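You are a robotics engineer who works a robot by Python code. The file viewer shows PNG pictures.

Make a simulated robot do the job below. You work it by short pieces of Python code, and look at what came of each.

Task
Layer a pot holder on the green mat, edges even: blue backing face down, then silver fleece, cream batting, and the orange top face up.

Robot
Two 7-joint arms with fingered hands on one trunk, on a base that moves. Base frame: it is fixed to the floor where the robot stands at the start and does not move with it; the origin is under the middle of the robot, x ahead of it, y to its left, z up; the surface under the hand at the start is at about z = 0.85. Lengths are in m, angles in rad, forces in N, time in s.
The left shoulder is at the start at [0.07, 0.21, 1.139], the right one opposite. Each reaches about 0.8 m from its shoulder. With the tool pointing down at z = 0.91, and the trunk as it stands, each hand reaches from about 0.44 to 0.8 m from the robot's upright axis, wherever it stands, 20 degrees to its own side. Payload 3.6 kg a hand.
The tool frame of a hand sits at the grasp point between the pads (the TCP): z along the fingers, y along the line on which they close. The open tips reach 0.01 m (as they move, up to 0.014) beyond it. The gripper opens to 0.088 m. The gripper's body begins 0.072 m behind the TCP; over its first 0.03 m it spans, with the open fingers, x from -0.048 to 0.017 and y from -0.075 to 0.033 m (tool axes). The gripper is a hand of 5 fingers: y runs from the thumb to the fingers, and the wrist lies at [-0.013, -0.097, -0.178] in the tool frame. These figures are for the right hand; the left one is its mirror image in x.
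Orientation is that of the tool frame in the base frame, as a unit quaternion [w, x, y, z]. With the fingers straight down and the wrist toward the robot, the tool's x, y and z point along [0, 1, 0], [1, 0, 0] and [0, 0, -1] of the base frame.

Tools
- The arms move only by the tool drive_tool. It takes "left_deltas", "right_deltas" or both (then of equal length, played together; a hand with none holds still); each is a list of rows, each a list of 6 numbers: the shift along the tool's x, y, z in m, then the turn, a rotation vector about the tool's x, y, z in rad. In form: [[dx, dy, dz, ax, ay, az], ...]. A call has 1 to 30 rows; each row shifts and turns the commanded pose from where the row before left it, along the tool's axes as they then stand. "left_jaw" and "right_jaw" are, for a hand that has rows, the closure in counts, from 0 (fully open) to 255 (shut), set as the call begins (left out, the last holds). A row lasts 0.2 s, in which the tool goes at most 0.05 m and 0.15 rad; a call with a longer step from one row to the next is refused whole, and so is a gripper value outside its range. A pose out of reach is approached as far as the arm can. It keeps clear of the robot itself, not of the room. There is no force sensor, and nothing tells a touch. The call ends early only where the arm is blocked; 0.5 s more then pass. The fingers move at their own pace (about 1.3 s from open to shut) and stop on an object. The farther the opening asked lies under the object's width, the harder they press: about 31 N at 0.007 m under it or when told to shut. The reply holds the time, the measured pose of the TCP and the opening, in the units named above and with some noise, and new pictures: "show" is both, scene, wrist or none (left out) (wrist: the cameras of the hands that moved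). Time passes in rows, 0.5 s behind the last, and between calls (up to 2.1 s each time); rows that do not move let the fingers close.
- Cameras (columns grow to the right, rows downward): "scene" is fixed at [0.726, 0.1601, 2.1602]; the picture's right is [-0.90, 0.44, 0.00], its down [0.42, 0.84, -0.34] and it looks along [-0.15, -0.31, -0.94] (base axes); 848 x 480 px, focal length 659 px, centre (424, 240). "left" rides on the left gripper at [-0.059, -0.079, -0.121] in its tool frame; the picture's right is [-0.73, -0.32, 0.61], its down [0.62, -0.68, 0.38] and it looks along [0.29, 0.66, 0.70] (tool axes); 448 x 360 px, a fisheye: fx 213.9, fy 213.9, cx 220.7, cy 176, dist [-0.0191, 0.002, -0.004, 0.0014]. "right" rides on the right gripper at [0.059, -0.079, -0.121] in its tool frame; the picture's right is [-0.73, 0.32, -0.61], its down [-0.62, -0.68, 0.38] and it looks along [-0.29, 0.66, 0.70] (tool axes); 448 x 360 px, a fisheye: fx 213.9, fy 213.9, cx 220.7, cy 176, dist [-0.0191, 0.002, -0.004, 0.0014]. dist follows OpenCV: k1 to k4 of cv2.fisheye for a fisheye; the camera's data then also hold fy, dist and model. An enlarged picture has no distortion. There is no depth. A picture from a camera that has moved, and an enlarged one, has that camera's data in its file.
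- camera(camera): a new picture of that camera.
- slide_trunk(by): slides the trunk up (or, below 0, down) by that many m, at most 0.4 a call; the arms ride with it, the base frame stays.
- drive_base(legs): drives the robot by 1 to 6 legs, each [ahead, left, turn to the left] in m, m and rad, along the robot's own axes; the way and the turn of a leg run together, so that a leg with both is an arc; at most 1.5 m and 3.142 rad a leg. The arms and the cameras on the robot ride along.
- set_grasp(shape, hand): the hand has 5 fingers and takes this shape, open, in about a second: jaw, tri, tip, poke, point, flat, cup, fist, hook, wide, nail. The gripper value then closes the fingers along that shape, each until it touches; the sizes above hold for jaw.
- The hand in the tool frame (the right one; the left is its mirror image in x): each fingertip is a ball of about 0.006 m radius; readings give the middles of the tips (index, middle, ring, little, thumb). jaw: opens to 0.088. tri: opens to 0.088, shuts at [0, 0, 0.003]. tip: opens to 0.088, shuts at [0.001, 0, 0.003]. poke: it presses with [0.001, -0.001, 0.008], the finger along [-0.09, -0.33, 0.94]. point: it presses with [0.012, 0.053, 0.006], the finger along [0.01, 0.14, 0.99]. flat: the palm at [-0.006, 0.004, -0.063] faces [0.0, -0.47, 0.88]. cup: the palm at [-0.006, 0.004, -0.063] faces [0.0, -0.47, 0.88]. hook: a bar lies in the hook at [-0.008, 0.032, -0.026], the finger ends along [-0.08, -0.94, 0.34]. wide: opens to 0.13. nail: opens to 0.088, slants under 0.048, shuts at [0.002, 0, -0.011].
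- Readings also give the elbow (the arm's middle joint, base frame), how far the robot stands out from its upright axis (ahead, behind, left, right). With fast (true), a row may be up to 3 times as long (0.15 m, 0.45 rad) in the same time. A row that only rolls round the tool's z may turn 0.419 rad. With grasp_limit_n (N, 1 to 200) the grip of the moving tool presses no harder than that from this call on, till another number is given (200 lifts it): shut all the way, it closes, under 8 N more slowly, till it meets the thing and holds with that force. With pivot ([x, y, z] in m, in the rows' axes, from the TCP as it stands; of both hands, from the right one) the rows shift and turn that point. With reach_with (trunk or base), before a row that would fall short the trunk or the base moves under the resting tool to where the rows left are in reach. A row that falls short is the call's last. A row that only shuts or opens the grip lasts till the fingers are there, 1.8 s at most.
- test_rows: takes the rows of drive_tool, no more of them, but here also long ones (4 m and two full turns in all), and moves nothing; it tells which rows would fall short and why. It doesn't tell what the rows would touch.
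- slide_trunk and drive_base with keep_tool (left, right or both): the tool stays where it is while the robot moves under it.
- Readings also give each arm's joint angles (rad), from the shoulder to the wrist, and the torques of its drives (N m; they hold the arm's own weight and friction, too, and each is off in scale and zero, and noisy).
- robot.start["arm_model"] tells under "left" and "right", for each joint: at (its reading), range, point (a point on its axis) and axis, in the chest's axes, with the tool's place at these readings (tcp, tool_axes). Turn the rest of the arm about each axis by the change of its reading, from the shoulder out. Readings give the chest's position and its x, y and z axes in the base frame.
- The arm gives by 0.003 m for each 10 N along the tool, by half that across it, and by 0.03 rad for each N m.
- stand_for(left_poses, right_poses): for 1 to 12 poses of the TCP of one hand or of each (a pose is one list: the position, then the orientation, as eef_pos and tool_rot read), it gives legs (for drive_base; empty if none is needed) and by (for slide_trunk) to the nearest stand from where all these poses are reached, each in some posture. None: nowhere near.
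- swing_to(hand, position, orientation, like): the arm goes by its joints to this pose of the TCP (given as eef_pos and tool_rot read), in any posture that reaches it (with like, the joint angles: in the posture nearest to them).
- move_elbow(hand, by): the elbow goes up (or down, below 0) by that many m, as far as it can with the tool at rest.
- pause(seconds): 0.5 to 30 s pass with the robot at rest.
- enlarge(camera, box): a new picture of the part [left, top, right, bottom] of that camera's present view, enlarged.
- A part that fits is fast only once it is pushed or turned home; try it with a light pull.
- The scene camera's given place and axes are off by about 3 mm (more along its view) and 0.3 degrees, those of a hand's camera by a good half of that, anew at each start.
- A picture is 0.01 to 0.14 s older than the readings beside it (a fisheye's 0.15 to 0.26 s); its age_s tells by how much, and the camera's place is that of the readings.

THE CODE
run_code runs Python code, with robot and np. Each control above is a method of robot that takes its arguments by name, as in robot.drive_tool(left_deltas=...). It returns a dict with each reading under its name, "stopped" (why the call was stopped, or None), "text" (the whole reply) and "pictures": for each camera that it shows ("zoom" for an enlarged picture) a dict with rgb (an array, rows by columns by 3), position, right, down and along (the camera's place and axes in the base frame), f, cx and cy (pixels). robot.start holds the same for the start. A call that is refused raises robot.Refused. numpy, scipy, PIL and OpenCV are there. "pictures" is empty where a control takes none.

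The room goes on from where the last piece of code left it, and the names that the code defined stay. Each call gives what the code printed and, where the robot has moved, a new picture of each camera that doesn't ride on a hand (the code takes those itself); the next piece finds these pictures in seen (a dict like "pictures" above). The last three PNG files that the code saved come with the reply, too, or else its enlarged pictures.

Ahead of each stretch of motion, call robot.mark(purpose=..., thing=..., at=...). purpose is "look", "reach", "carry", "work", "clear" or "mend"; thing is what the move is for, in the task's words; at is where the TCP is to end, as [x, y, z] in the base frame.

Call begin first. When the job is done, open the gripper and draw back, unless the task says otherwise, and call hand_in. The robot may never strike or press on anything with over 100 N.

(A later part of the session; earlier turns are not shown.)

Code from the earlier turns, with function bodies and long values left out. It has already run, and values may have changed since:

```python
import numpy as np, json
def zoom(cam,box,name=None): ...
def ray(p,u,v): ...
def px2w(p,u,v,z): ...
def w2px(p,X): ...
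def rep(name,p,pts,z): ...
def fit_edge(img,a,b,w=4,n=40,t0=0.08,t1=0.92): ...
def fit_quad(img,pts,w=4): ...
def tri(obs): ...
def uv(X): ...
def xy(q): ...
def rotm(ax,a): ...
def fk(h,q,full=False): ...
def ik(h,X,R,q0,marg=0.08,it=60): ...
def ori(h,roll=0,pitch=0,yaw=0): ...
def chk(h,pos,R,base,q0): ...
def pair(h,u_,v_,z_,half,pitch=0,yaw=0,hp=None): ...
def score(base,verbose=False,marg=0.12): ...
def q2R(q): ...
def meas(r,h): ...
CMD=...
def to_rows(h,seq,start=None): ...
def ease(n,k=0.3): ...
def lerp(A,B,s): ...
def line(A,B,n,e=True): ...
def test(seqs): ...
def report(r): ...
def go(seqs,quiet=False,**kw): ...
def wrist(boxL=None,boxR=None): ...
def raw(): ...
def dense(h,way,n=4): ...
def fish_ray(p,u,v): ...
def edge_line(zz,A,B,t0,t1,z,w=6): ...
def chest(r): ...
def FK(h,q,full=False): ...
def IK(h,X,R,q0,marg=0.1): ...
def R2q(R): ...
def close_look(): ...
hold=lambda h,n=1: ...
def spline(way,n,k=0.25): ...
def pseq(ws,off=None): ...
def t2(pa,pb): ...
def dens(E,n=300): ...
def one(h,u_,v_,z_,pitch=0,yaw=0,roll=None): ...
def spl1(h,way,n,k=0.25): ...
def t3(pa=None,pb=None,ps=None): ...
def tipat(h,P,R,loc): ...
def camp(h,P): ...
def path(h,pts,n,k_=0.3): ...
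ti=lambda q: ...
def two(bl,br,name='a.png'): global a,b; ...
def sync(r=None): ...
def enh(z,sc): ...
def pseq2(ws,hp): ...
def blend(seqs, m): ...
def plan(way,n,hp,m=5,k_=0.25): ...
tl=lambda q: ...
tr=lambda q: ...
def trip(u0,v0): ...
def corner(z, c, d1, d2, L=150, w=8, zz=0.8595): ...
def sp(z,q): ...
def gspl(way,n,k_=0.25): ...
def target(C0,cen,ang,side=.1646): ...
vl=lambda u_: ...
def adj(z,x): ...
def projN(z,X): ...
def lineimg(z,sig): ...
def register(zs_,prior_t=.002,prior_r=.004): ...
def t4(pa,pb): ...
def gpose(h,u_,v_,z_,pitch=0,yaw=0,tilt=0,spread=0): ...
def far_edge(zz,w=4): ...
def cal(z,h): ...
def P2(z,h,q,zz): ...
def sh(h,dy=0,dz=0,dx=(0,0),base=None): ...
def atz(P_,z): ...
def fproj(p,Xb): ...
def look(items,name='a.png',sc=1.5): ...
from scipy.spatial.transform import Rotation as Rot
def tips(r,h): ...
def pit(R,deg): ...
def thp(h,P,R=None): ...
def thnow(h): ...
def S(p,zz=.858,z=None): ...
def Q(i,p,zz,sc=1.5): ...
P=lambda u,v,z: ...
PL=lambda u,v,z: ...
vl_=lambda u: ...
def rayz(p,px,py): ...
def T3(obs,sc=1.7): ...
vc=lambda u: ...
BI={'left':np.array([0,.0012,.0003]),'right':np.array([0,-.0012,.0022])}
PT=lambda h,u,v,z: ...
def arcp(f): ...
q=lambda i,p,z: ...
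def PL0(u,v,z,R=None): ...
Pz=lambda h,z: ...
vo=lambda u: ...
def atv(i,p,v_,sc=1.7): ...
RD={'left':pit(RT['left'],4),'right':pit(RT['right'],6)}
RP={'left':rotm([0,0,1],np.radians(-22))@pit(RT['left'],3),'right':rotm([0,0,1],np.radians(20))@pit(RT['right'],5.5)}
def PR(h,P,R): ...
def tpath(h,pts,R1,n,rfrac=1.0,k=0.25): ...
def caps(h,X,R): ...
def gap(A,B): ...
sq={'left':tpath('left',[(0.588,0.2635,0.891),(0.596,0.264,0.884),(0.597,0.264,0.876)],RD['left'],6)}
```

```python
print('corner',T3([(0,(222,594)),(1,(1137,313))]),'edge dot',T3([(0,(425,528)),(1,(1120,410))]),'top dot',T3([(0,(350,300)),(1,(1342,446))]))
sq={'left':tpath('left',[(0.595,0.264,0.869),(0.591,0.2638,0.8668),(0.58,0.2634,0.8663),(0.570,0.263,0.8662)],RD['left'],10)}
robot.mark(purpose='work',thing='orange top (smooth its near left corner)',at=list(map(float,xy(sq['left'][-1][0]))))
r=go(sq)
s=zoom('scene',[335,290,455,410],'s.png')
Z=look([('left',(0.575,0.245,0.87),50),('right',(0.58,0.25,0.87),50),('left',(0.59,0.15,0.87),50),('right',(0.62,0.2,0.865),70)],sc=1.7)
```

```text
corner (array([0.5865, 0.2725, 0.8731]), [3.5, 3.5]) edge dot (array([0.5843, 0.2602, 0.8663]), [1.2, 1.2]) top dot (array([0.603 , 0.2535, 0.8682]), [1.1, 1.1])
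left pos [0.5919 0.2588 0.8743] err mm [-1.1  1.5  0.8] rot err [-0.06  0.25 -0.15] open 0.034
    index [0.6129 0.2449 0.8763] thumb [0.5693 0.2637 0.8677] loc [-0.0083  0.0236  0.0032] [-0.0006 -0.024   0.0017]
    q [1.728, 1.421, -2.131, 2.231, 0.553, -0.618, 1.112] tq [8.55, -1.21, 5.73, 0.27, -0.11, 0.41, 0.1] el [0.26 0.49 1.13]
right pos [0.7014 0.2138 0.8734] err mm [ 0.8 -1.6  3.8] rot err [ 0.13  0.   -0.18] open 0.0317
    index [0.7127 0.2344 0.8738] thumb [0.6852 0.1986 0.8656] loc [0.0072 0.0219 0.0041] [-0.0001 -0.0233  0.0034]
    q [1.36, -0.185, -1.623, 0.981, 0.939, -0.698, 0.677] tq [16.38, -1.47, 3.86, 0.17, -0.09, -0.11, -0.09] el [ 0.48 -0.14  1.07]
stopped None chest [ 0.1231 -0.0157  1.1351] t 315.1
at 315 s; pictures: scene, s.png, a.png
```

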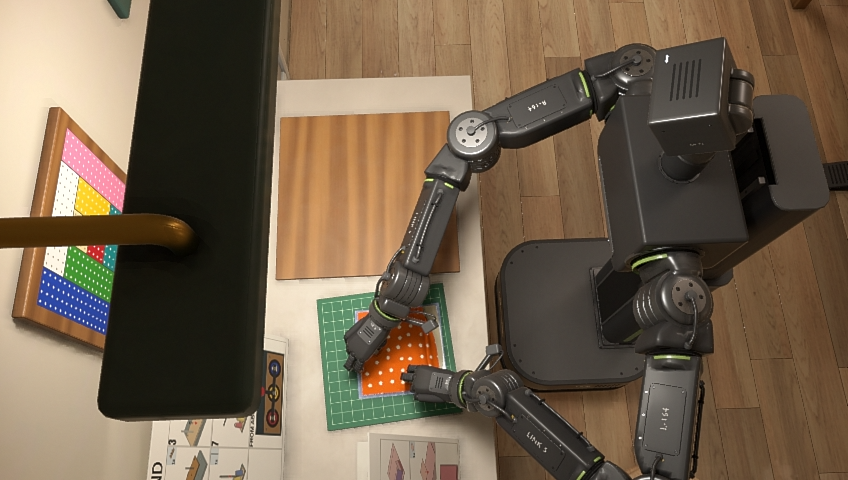

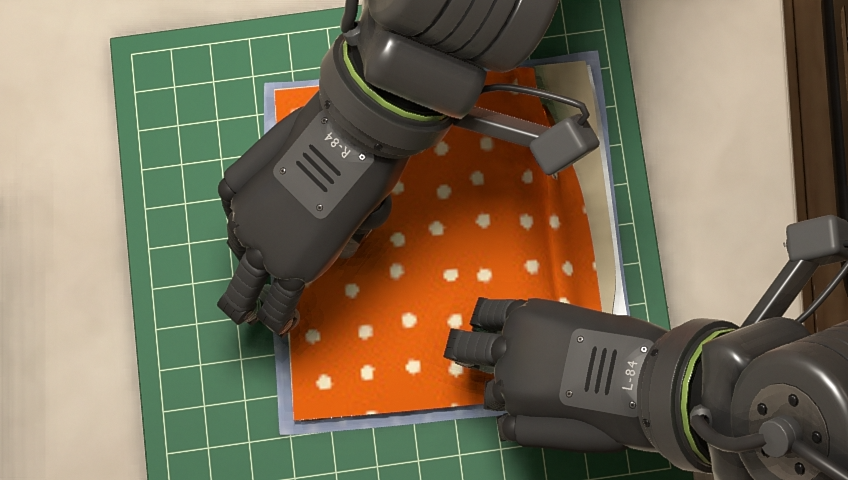

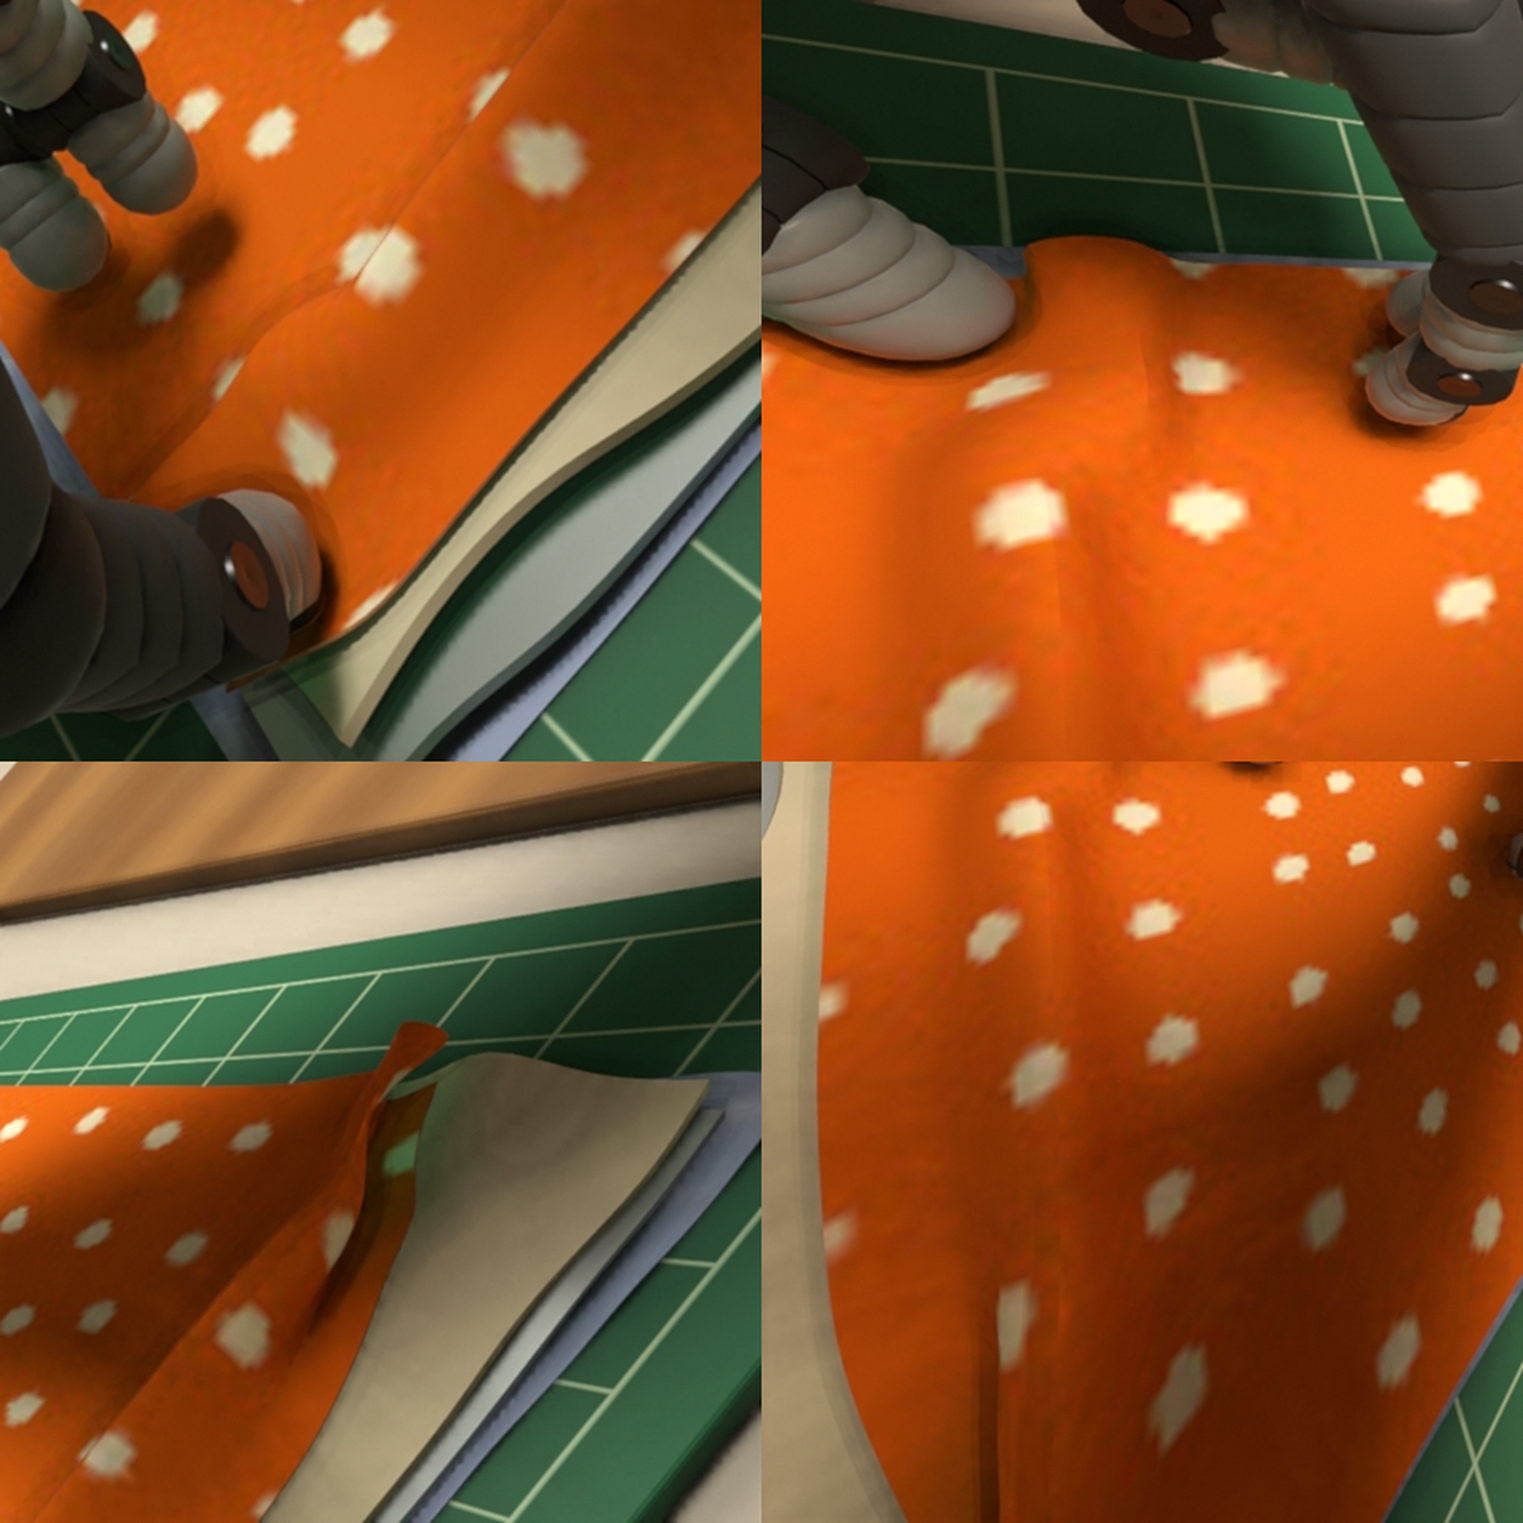

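```python
print('edge',Q(0,(370,607),0.868,1.7),Q(0,(227,690),0.872,1.7),Q(0,(688,250),0.864,1.7),'cream',Q(0,(350,745),0.867,1.7))
print(S((276,91),.862),S((294,420),.862))
sq={'left':tpath('left',[(0.566,0.2635,0.8661),(0.5615,0.2645,0.8661)],RD['left'],4)}
robot.mark(purpose='work',thing='orange top (smooth its near left corner)',at=list(map(float,xy(sq['left'][-1][0]))))
r=go(sq)
s=zoom('scene',[335,290,455,410],'s.png')
Z=look([('left',(0.57,0.245,0.865),55),('right',(0.575,0.25,0.87),50),('left',(0.59,0.14,0.87),35),('right',(0.59,0.14,0.87),60)],sc=1.7)
```

```text
edge [0.5547 0.2593 0.868 ] [0.5564 0.2733 0.872 ] [0.5596 0.2168 0.864 ] cream [0.5476 0.268  0.867 ]
[0.7189 0.1183 0.862 ] [0.712  0.2811 0.862 ]
left pos [0.5841 0.2594 0.8751] err mm [-0.5  0.6  1.7] rot err [-0.05  0.08 -0.09] open 0.0314
    index [0.6051 0.2455 0.8772] thumb [0.5641 0.2643 0.8678] loc [-0.0083  0.0236  0.0032] [ 0.     -0.0217  0.0028]
    q [1.721, 1.449, -2.131, 2.257, 0.539, -0.625, 1.108] tq [6.81, -0.57, 4.97, 0.28, 0.0, 0.28, 0.07] el [0.25 0.49 1.13]
right pos [0.7015 0.2139 0.8734] err mm [ 0.8 -1.5  3.8] rot err [ 0.13  0.   -0.18] open 0.0323
    index [0.7128 0.2344 0.8738] thumb [0.6853 0.1987 0.8656] loc [0.0072 0.0219 0.0041] [-0.0001 -0.0233  0.0034]
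    q [1.36, -0.185, -1.623, 0.981, 0.939, -0.696, 0.677] tq [15.99, -1.26, 3.8, 0.12, -0.2, -0.1, -0.06] el [ 0.48 -0.14  1.07]
stopped None chest [ 0.1231 -0.0157  1.1352] t 316.3
at 316 s; pictures: scene, s.png, a.png
```

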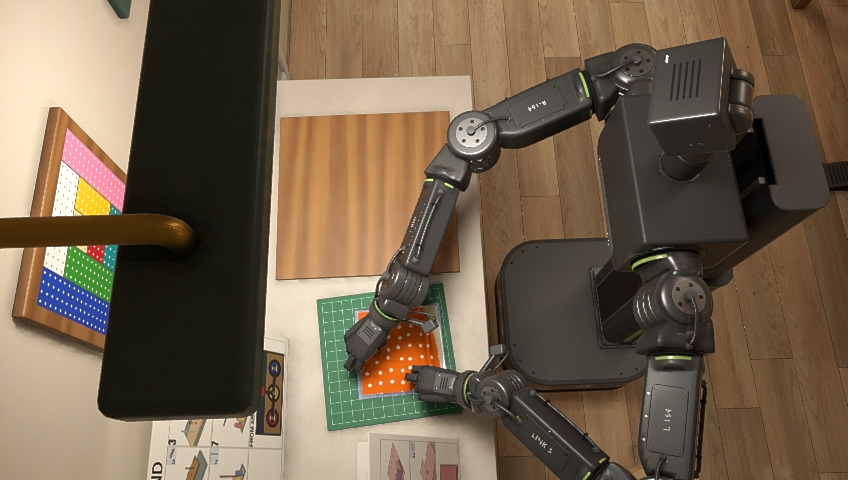

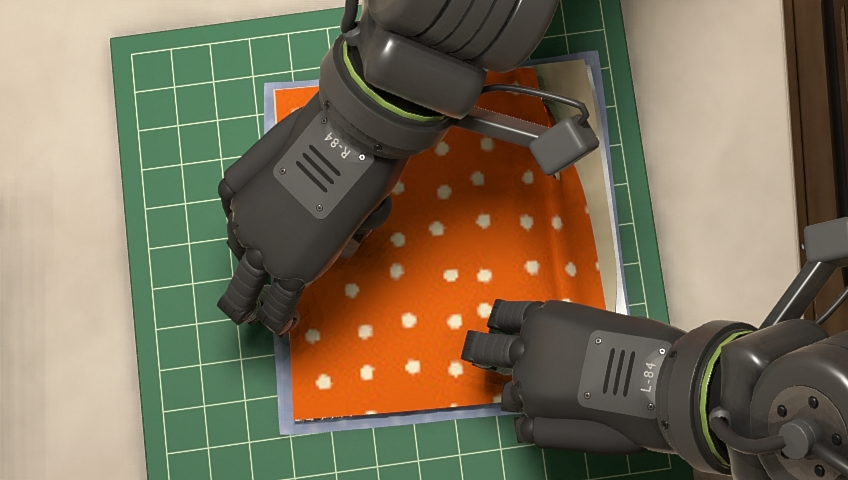

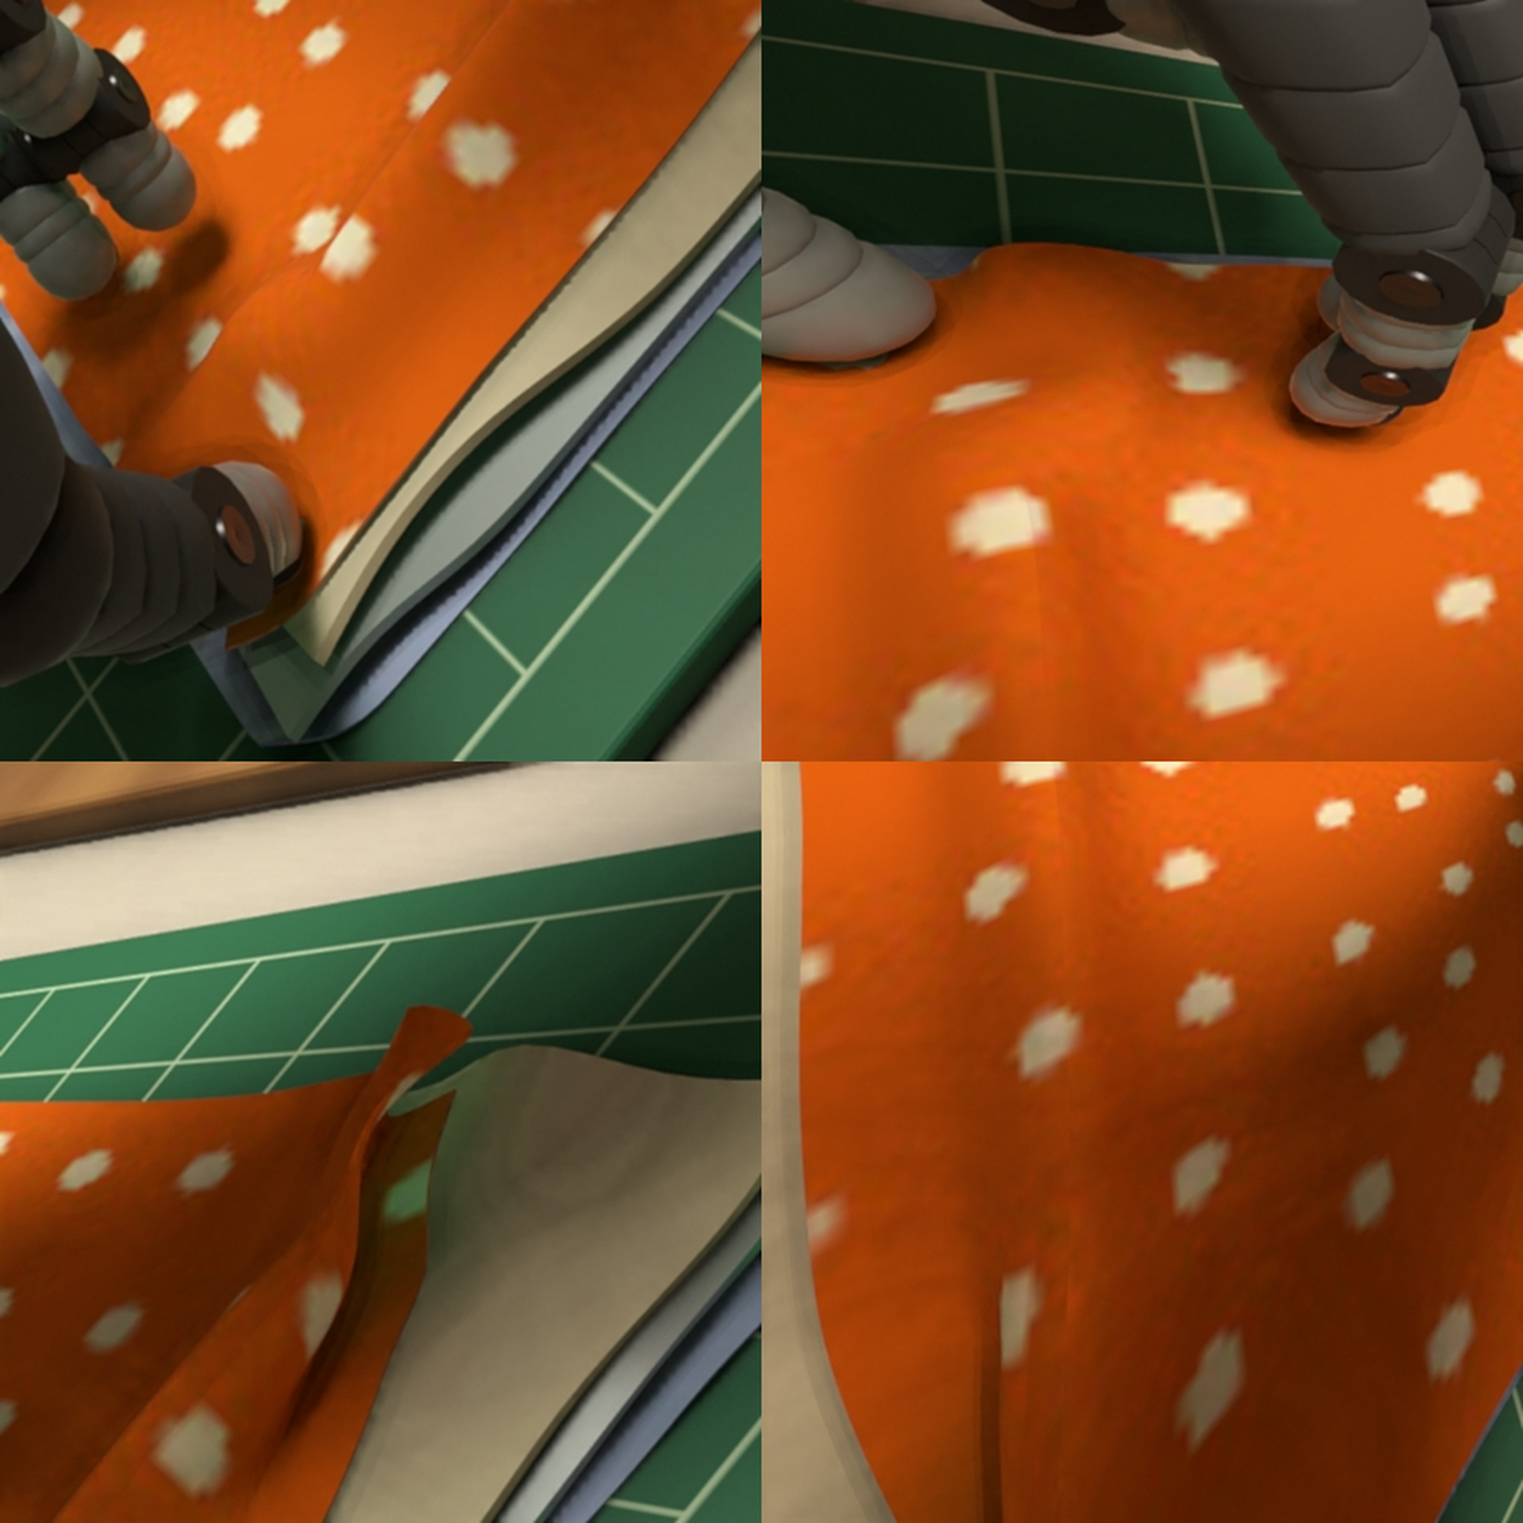

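```python
TH={'left':np.array([0,-0.0233,0.003]),'right':np.array([0,-0.023,0.0025])}
pl_=thnow('left')+BI['left'];pr_=thnow('right')+BI['right'];print(pl_,pr_)
up=lambda p,dz:(p[0],p[1],p[2]+dz)
sqL=tpath('left',[up(pl_,0.010),(0.575,0.262,0.892),(0.625,0.24,0.898),(0.675,0.198,0.886),(0.683,0.193,0.874)],RD['left'],14)
sqR=tpath('right',[up(pr_,0.012),(0.665,0.18,0.897),(0.62,0.145,0.909),(0.585,0.127,0.906),(0.574,0.124,0.896)],RD['right'],14)
def turn(seq,h,R0,R1,a,b):
    out=[];rv=Rot.from_matrix(R0.T@R1).as_rotvec();n=len(seq)
    for i,(X,R) in enumerate(seq):
        P=X+R@TH[h];t_=np.clip((i+1-a)/(b-a),0,1);t_=t_*t_*(3-2*t_)
        out.append(thp(h,P,R0@Rot.from_rotvec(rv*t_).as_matrix()))
    return out
sqL=turn(sqL,'left',CMD['left'][1],RP['left'],3,13);sqR=turn(sqR,'right',CMD['right'][1],RD['right'],2,12)
sqL+=[PR('left',(0.6835,0.1927,0.869),RP['left']),PR('left',(0.684,0.1925,0.8655),RP['left'])];sqR+=[sqR[-1]]*2
sq={'left':sqL,'right':sqR}
print([gap(a,b) for a,b in zip(sqL,sqR)])
print(np.round([X+R@TH['left'] for X,R in sqL],3)[:5])
print('wrist',np.round(sqL[-1][0]+sqL[-1][1]@np.array([0.013,-0.097,-0.178]),3))
t=test(sq)
```

```text
[0.5624 0.2643 0.8659] [0.6846 0.1991 0.865 ]
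[(0.042, 4, 6), (0.042, 4, 6), (0.042, 4, 6), (0.041, 1, 4), (0.03, 1, 1), (0.012, 1, 1), (-0.001, 1, 1), (-0.001, 1, 1), (0.009, 1, 1), (0.018, 4, 1), (0.026, 4, 1), (0.031, 5, 1), (0.029, 6, 4), (0.028, 6, 4), (0.028, 6, 4), (0.028, 6, 4)]
[[0.563 0.264 0.87 ]
 [0.563 0.264 0.878]
 [0.571 0.263 0.889]
 [0.583 0.26  0.894]
 [0.596 0.254 0.896]]
wrist [0.608 0.27  1.028]
every row is in reach
left fingertips at the last pose, as now bent (base frame): [[0.72, -0.142, 0.874], [0.732, -0.133, 0.873], [0.727, -0.093, 0.917], [0.734, -0.087, 0.922], [0.704, -0.099, 0.866]]
right fingertips at the last pose, as now bent (base frame): [[0.619, -0.11, 0.904], [0.619, -0.124, 0.904], [0.582, -0.139, 0.946], [0.579, -0.148, 0.951], [0.575, -0.117, 0.895]]
at 316 s; pictures: scene
```

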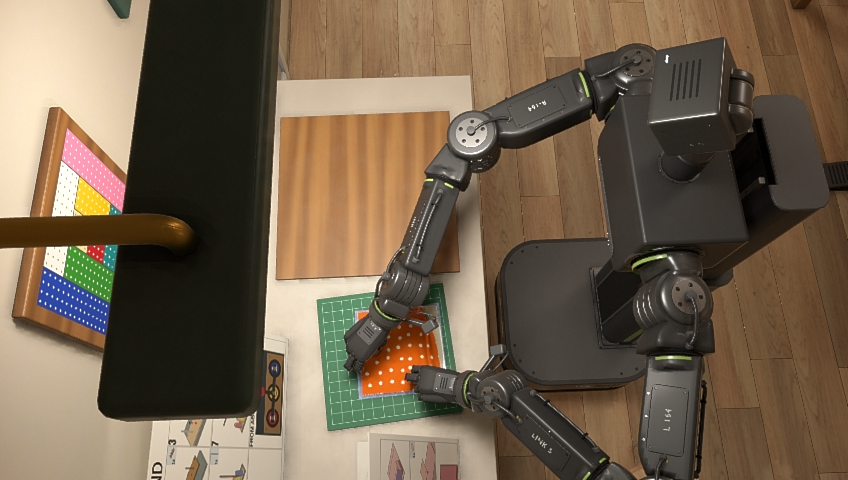

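```python
sqL=tpath('left',[up(pl_,0.012),(0.575,0.266,0.893),(0.635,0.262,0.898),(0.675,0.215,0.89),(0.683,0.194,0.875)],RD['left'],14)
sqR=tpath('right',[up(pr_,0.012),(0.677,0.165,0.897),(0.635,0.13,0.909),(0.587,0.124,0.907),(0.574,0.124,0.896)],RD['right'],14)
sqL=turn(sqL,'left',CMD['left'][1],RP['left'],4,14);sqR=turn(sqR,'right',CMD['right'][1],RD['right'],2,11)
sqL+=[PR('left',(0.6835,0.1927,0.869),RP['left']),PR('left',(0.684,0.1925,0.8655),RP['left'])];sqR+=[sqR[-1]]*2
sq={'left':sqL,'right':sqR}
g=[gap(a,b) for a,b in zip(sqL,sqR)];print(g)
t=test(sq)
if min(x[0] for x in g)>0.018 and 'every row' in t['text']:
    robot.mark(purpose='reach',thing='orange top (pin it and smooth its near right corner)',at=list(map(float,xy(sqR[-1][0]))))
    r=go(sq)
    s=zoom('scene',[335,290,455,410],'s.png')
    Z=look([('left',(0.592,0.135,0.875),45),('right',(0.592,0.135,0.875),40),('left',(0.575,0.24,0.865),60),('right',(0.575,0.25,0.865),40)],sc=1.7)
```

```text
[(0.042, 4, 6), (0.042, 4, 6), (0.048, 4, 6), (0.057, 1, 4), (0.052, 1, 1), (0.043, 1, 1), (0.043, 1, 1), (0.044, 1, 1), (0.042, 1, 1), (0.045, 1, 1), (0.043, 4, 1), (0.038, 6, 4), (0.032, 6, 4), (0.029, 6, 4), (0.028, 6, 4), (0.028, 6, 4)]
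every row is in reach
left fingertips at the last pose, as now bent (base frame): [[0.72, -0.142, 0.874], [0.732, -0.133, 0.873], [0.727, -0.093, 0.917], [0.734, -0.087, 0.921], [0.704, -0.099, 0.865]]
right fingertips at the last pose, as now bent (base frame): [[0.62, -0.11, 0.904], [0.619, -0.124, 0.904], [0.582, -0.139, 0.946], [0.58, -0.148, 0.951], [0.575, -0.117, 0.895]]
left pos [0.7018 0.1801 0.8739] err mm [-0.9  0.9  1.3] rot err [0.   0.44 0.36] open 0.0336
    index [0.7163 0.1595 0.8754] thumb [0.6827 0.1933 0.8675] loc [-0.0083  0.0236  0.0032] [-0.0003 -0.024   0.002 ]
    q [1.71, 0.956, -2.098, 1.723, 1.379, -0.323, 0.302] tq [14.94, -1.78, 5.52, -1.48, 0.07, 0.42, 0.04] el [0.39 0.43 1.15]
right pos [0.5936 0.1334 0.9034] err mm [-0.7 -0.4  2.6] rot err [ 0.54  0.09 -0.03] open 0.032
    index [0.6111 0.1489 0.904 ] thumb [0.572  0.1247 0.8958] loc [0.0072 0.0219 0.0041] [ 0.0003 -0.0243  0.0028]
    q [1.464, 0.082, -1.721, 1.801, 0.572, -1.274, 1.529] tq [15.86, -0.24, 6.92, 0.13, -0.53, 0.05, -0.01] el [ 0.5  -0.23  1.1 ]
stopped None chest [ 0.124  -0.0164  1.1366] t 320.0
at 320 s; pictures: scene, s.png, a.png
```

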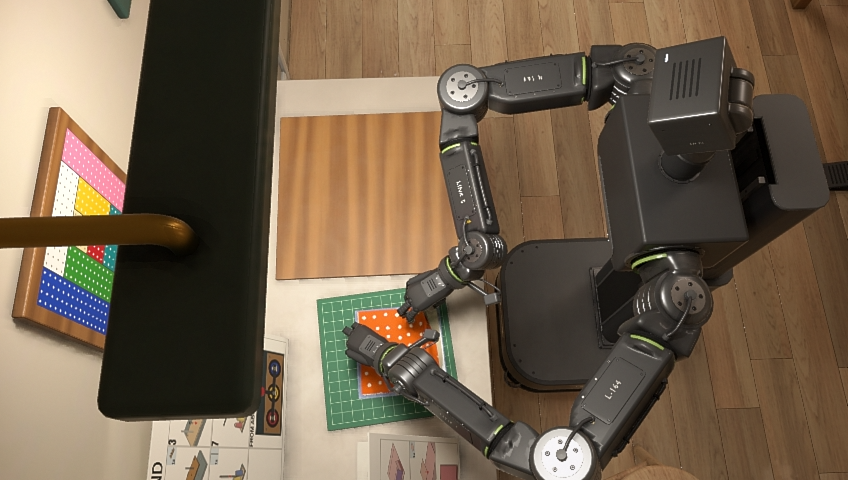

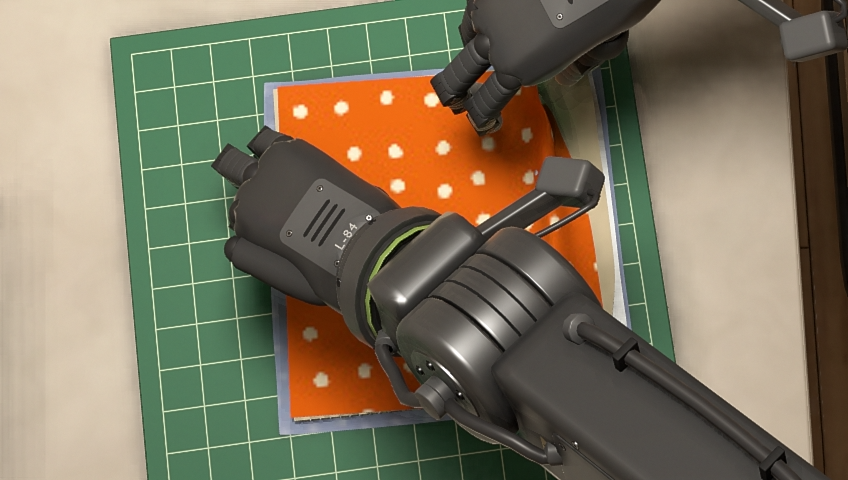

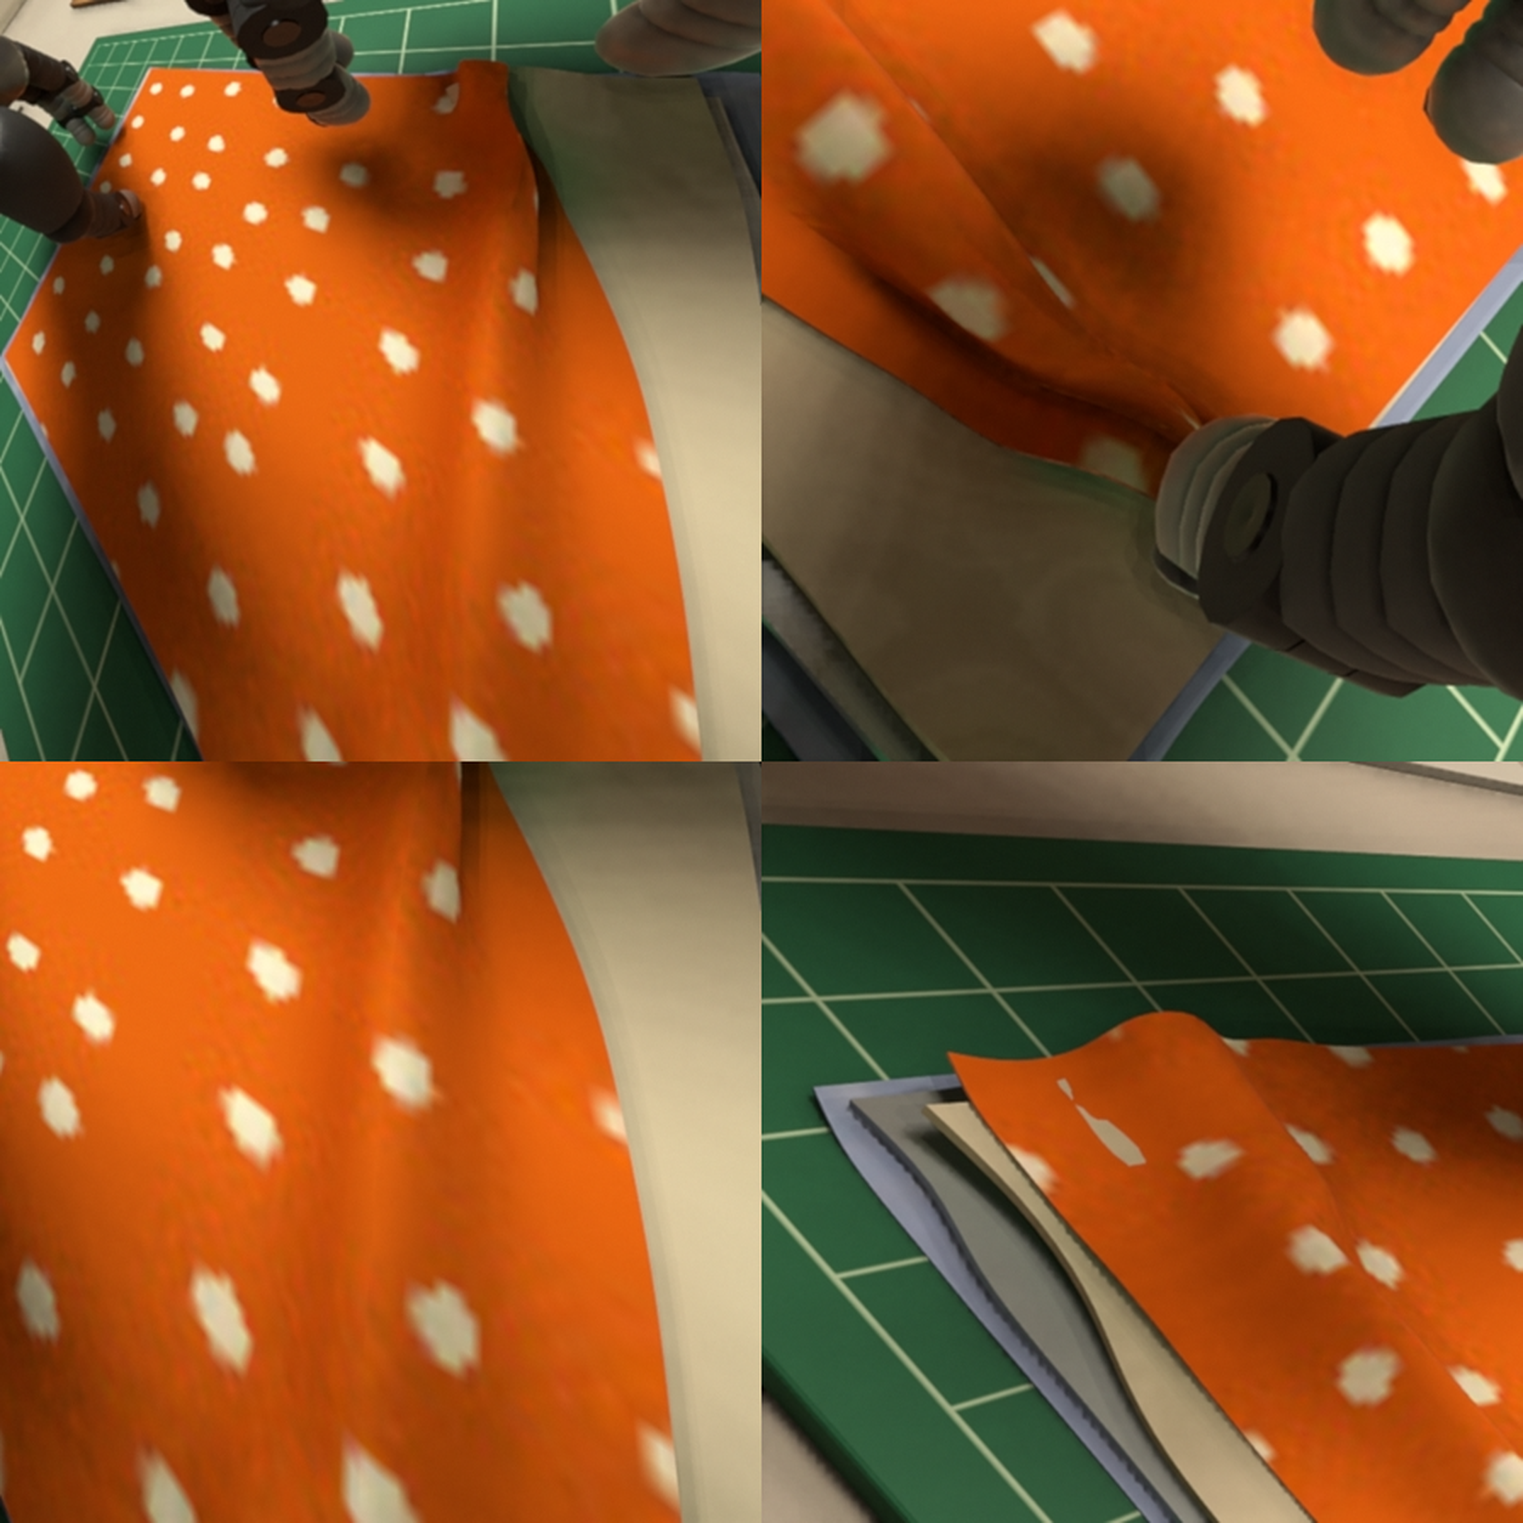

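```python
print('dots',T3([(0,(525,291)),(1,(843,138))]),T3([(0,(449,183)),(1,(1052,282))]),T3([(0,(533,187)),(1,(968,308))]),T3([(0,(353,174)),(1,(1128,188))]),T3([(0,(447,98)),(1,(1188,418))]))
for p in ((460,62),(500,61),(508,75),(508,100),(455,75)): print(p,atv(0,p,0.112))
print('thumb',[atv(0,p,0.124) for p in ((597,42),(640,72),(640,35))])
for p in ((1000,447),(1113,462),(1155,497),(870,365)): print(p,Q(1,p,0.865,1.7))
Z0=Z
Z=look([('left',(0.592,0.118,0.878),16),('right',(0.592,0.135,0.875),24)],sc=1.7)
```

```text
dots (array([0.581 , 0.1698, 0.8681]), [0.6, 0.6]) (array([0.5945, 0.1482, 0.8624]), [1.1, 1.1]) (array([0.5815, 0.149 , 0.8689]), [1.0, 1.0]) (array([0.6145, 0.1512, 0.8576]), [0.7, 0.7]) (array([0.5971, 0.1273, 0.8662]), [1.6, 1.6])
(460, 62) [0.5973 0.112  0.8645]
(500, 61) [0.5902 0.112  0.8655]
(508, 75) [0.5883 0.112  0.8589]
(508, 100) [0.5873 0.112  0.8455]
(455, 75) [0.5982 0.112  0.8576]
thumb [array([0.5789, 0.124 , 0.8893]), array([0.5729, 0.124 , 0.8797]), array([0.575 , 0.124 , 0.8913])]
(1000, 447) [0.5777 0.1381 0.865 ]
(1113, 462) [0.5866 0.1302 0.865 ]
(1155, 497) [0.5881 0.1251 0.865 ]
(870, 365) [0.572  0.1509 0.865 ]
at 320 s; pictures: a.png
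```

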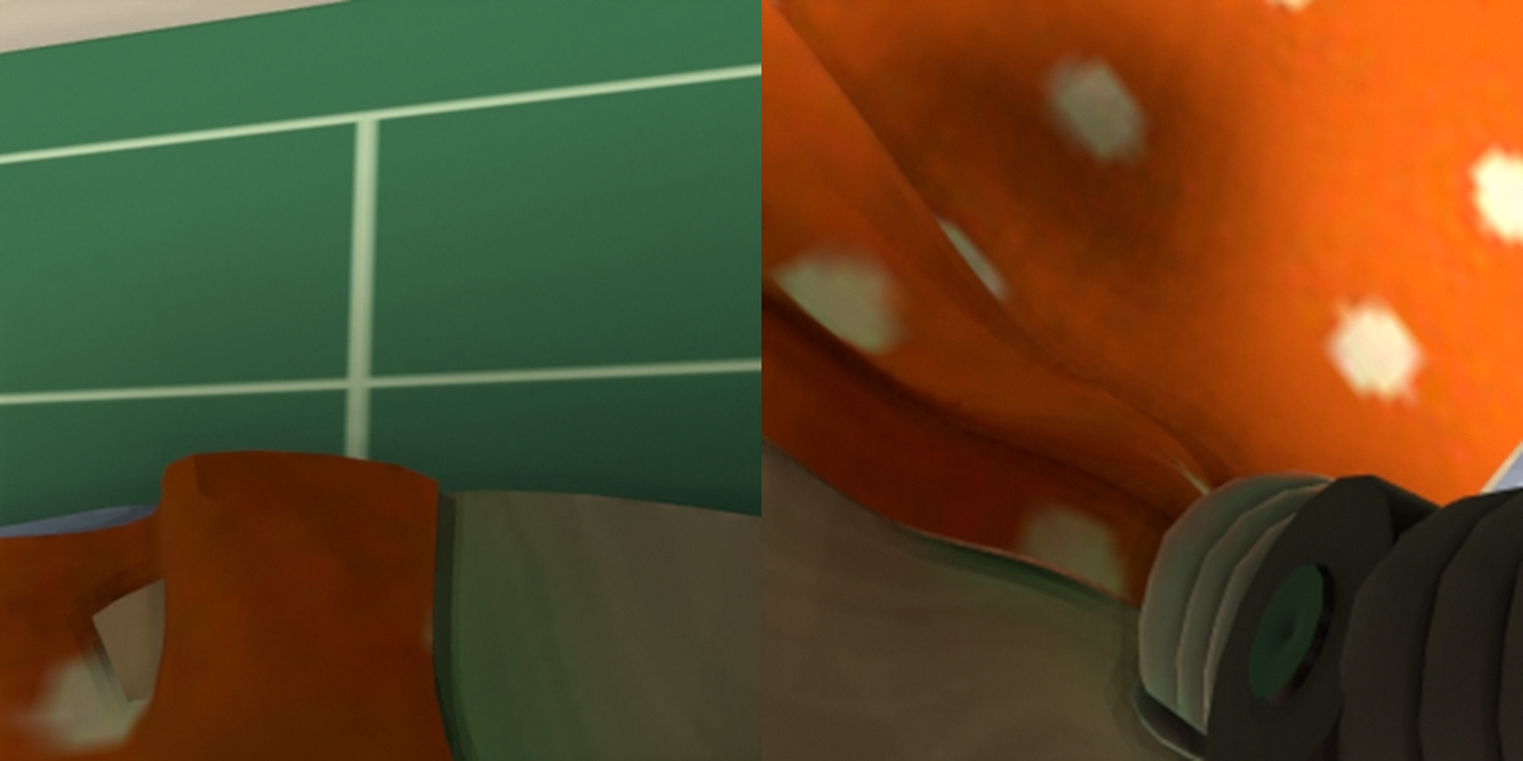

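```python
sq={'right':tpath('right',[(0.5765,0.127,0.881),(0.588,0.128,0.8772),(0.602,0.1285,0.8772)],RD['right'],8)}
robot.mark(purpose='work',thing='orange top (smooth its near right corner)',at=list(map(float,xy(sq['right'][-1][0]))))
r=go(sq)
Z=look([('left',(0.598,0.125,0.875),24),('right',(0.598,0.135,0.872),40)],sc=1.7)
```

```text
left pos [0.7018 0.1805 0.8735] err mm [-0.9  1.2  0.9] rot err [ 0.18  0.23 -0.09] open 0.0328
    index [0.7161 0.1597 0.875 ] thumb [0.6843 0.1939 0.8669] loc [-0.0083  0.0236  0.0032] [ 0.0007 -0.0229  0.0023]
    q [1.735, 0.955, -2.119, 1.726, 1.407, -0.319, 0.279] tq [14.87, -2.66, 5.91, -1.16, 0.14, 0.47, 0.13] el [0.39 0.43 1.15]
right pos [0.6211 0.1374 0.8838] err mm [-1.2 -0.9  1.8] rot err [ 0.54  0.09 -0.03] open 0.032
    index [0.6386 0.1529 0.8844] thumb [0.5996 0.1287 0.8762] loc [0.0072 0.0219 0.0041] [ 0.0003 -0.0243  0.0028]
    q [1.461, 0.063, -1.752, 1.681, 0.578, -1.175, 1.497] tq [16.28, -0.49, 6.92, 0.27, -0.59, -0.01, 0.08] el [ 0.5  -0.22  1.09]
stopped None chest [ 0.1235 -0.0174  1.133 ] t 322.2
at 322 s; pictures: scene, a.png
```

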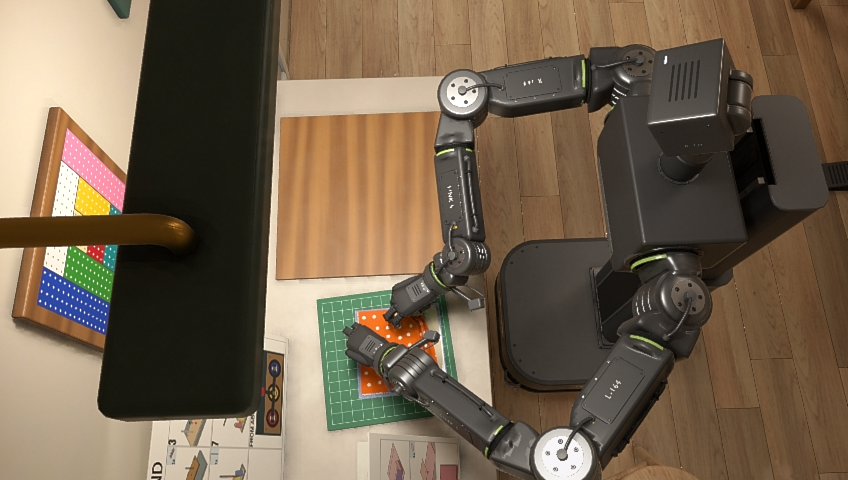

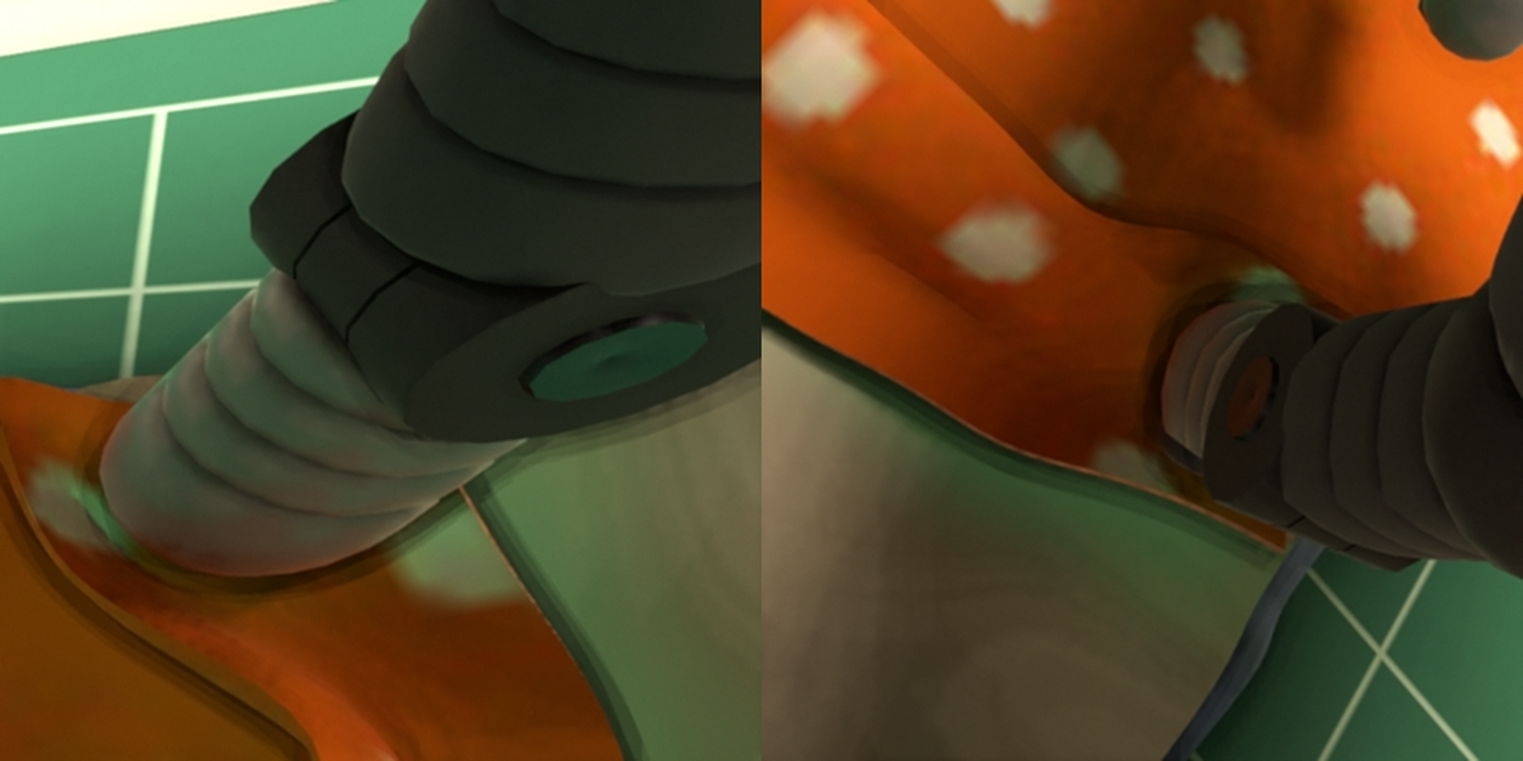

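```python
sq={'right':tpath('right',[(0.6005,0.1275,0.8695),(0.5965,0.127,0.8668),(0.585,0.1264,0.8663),(0.572,0.1255,0.8662)],RD['right'],11)}
robot.mark(purpose='work',thing='orange top (smooth its near right corner)',at=list(map(float,xy(sq['right'][-1][0]))))
r=go(sq)
s=zoom('scene',[335,290,455,410],'s.png')
Z=look([('left',(0.585,0.135,0.868),40),('right',(0.575,0.145,0.865),50),('left',(0.585,0.2,0.865),70),('right',(0.575,0.25,0.865),40)],sc=1.7)
```

```text
left pos [0.7019 0.18   0.8734] err mm [-0.8  0.8  0.8] rot err [ 0.19  0.39 -0.1 ] open 0.0335
    index [0.7162 0.1593 0.8749] thumb [0.6844 0.1935 0.8669] loc [-0.0083  0.0236  0.0032] [ 0.0007 -0.0229  0.0023]
    q [1.735, 0.953, -2.119, 1.726, 1.407, -0.319, 0.279] tq [13.98, -1.69, 5.9, -0.92, 0.07, 0.51, 0.1] el [0.39 0.43 1.15]
right pos [0.5927 0.1351 0.8742] err mm [ 0.4 -0.2  3.2] rot err [0.46 0.24 0.06] open 0.0326
    index [0.6102 0.1507 0.8748] thumb [0.5729 0.1267 0.8667] loc [0.0072 0.0219 0.0041] [ 0.     -0.0226  0.0031]
    q [1.426, 0.07, -1.763, 1.775, 0.522, -1.25, 1.557] tq [14.28, -1.6, 5.43, 0.77, -0.09, 0.03, 0.02] el [ 0.5  -0.22  1.08]
stopped None chest [ 0.1237 -0.0174  1.133 ] t 325.0
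at 325 s; pictures: scene, s.png, a.png
```

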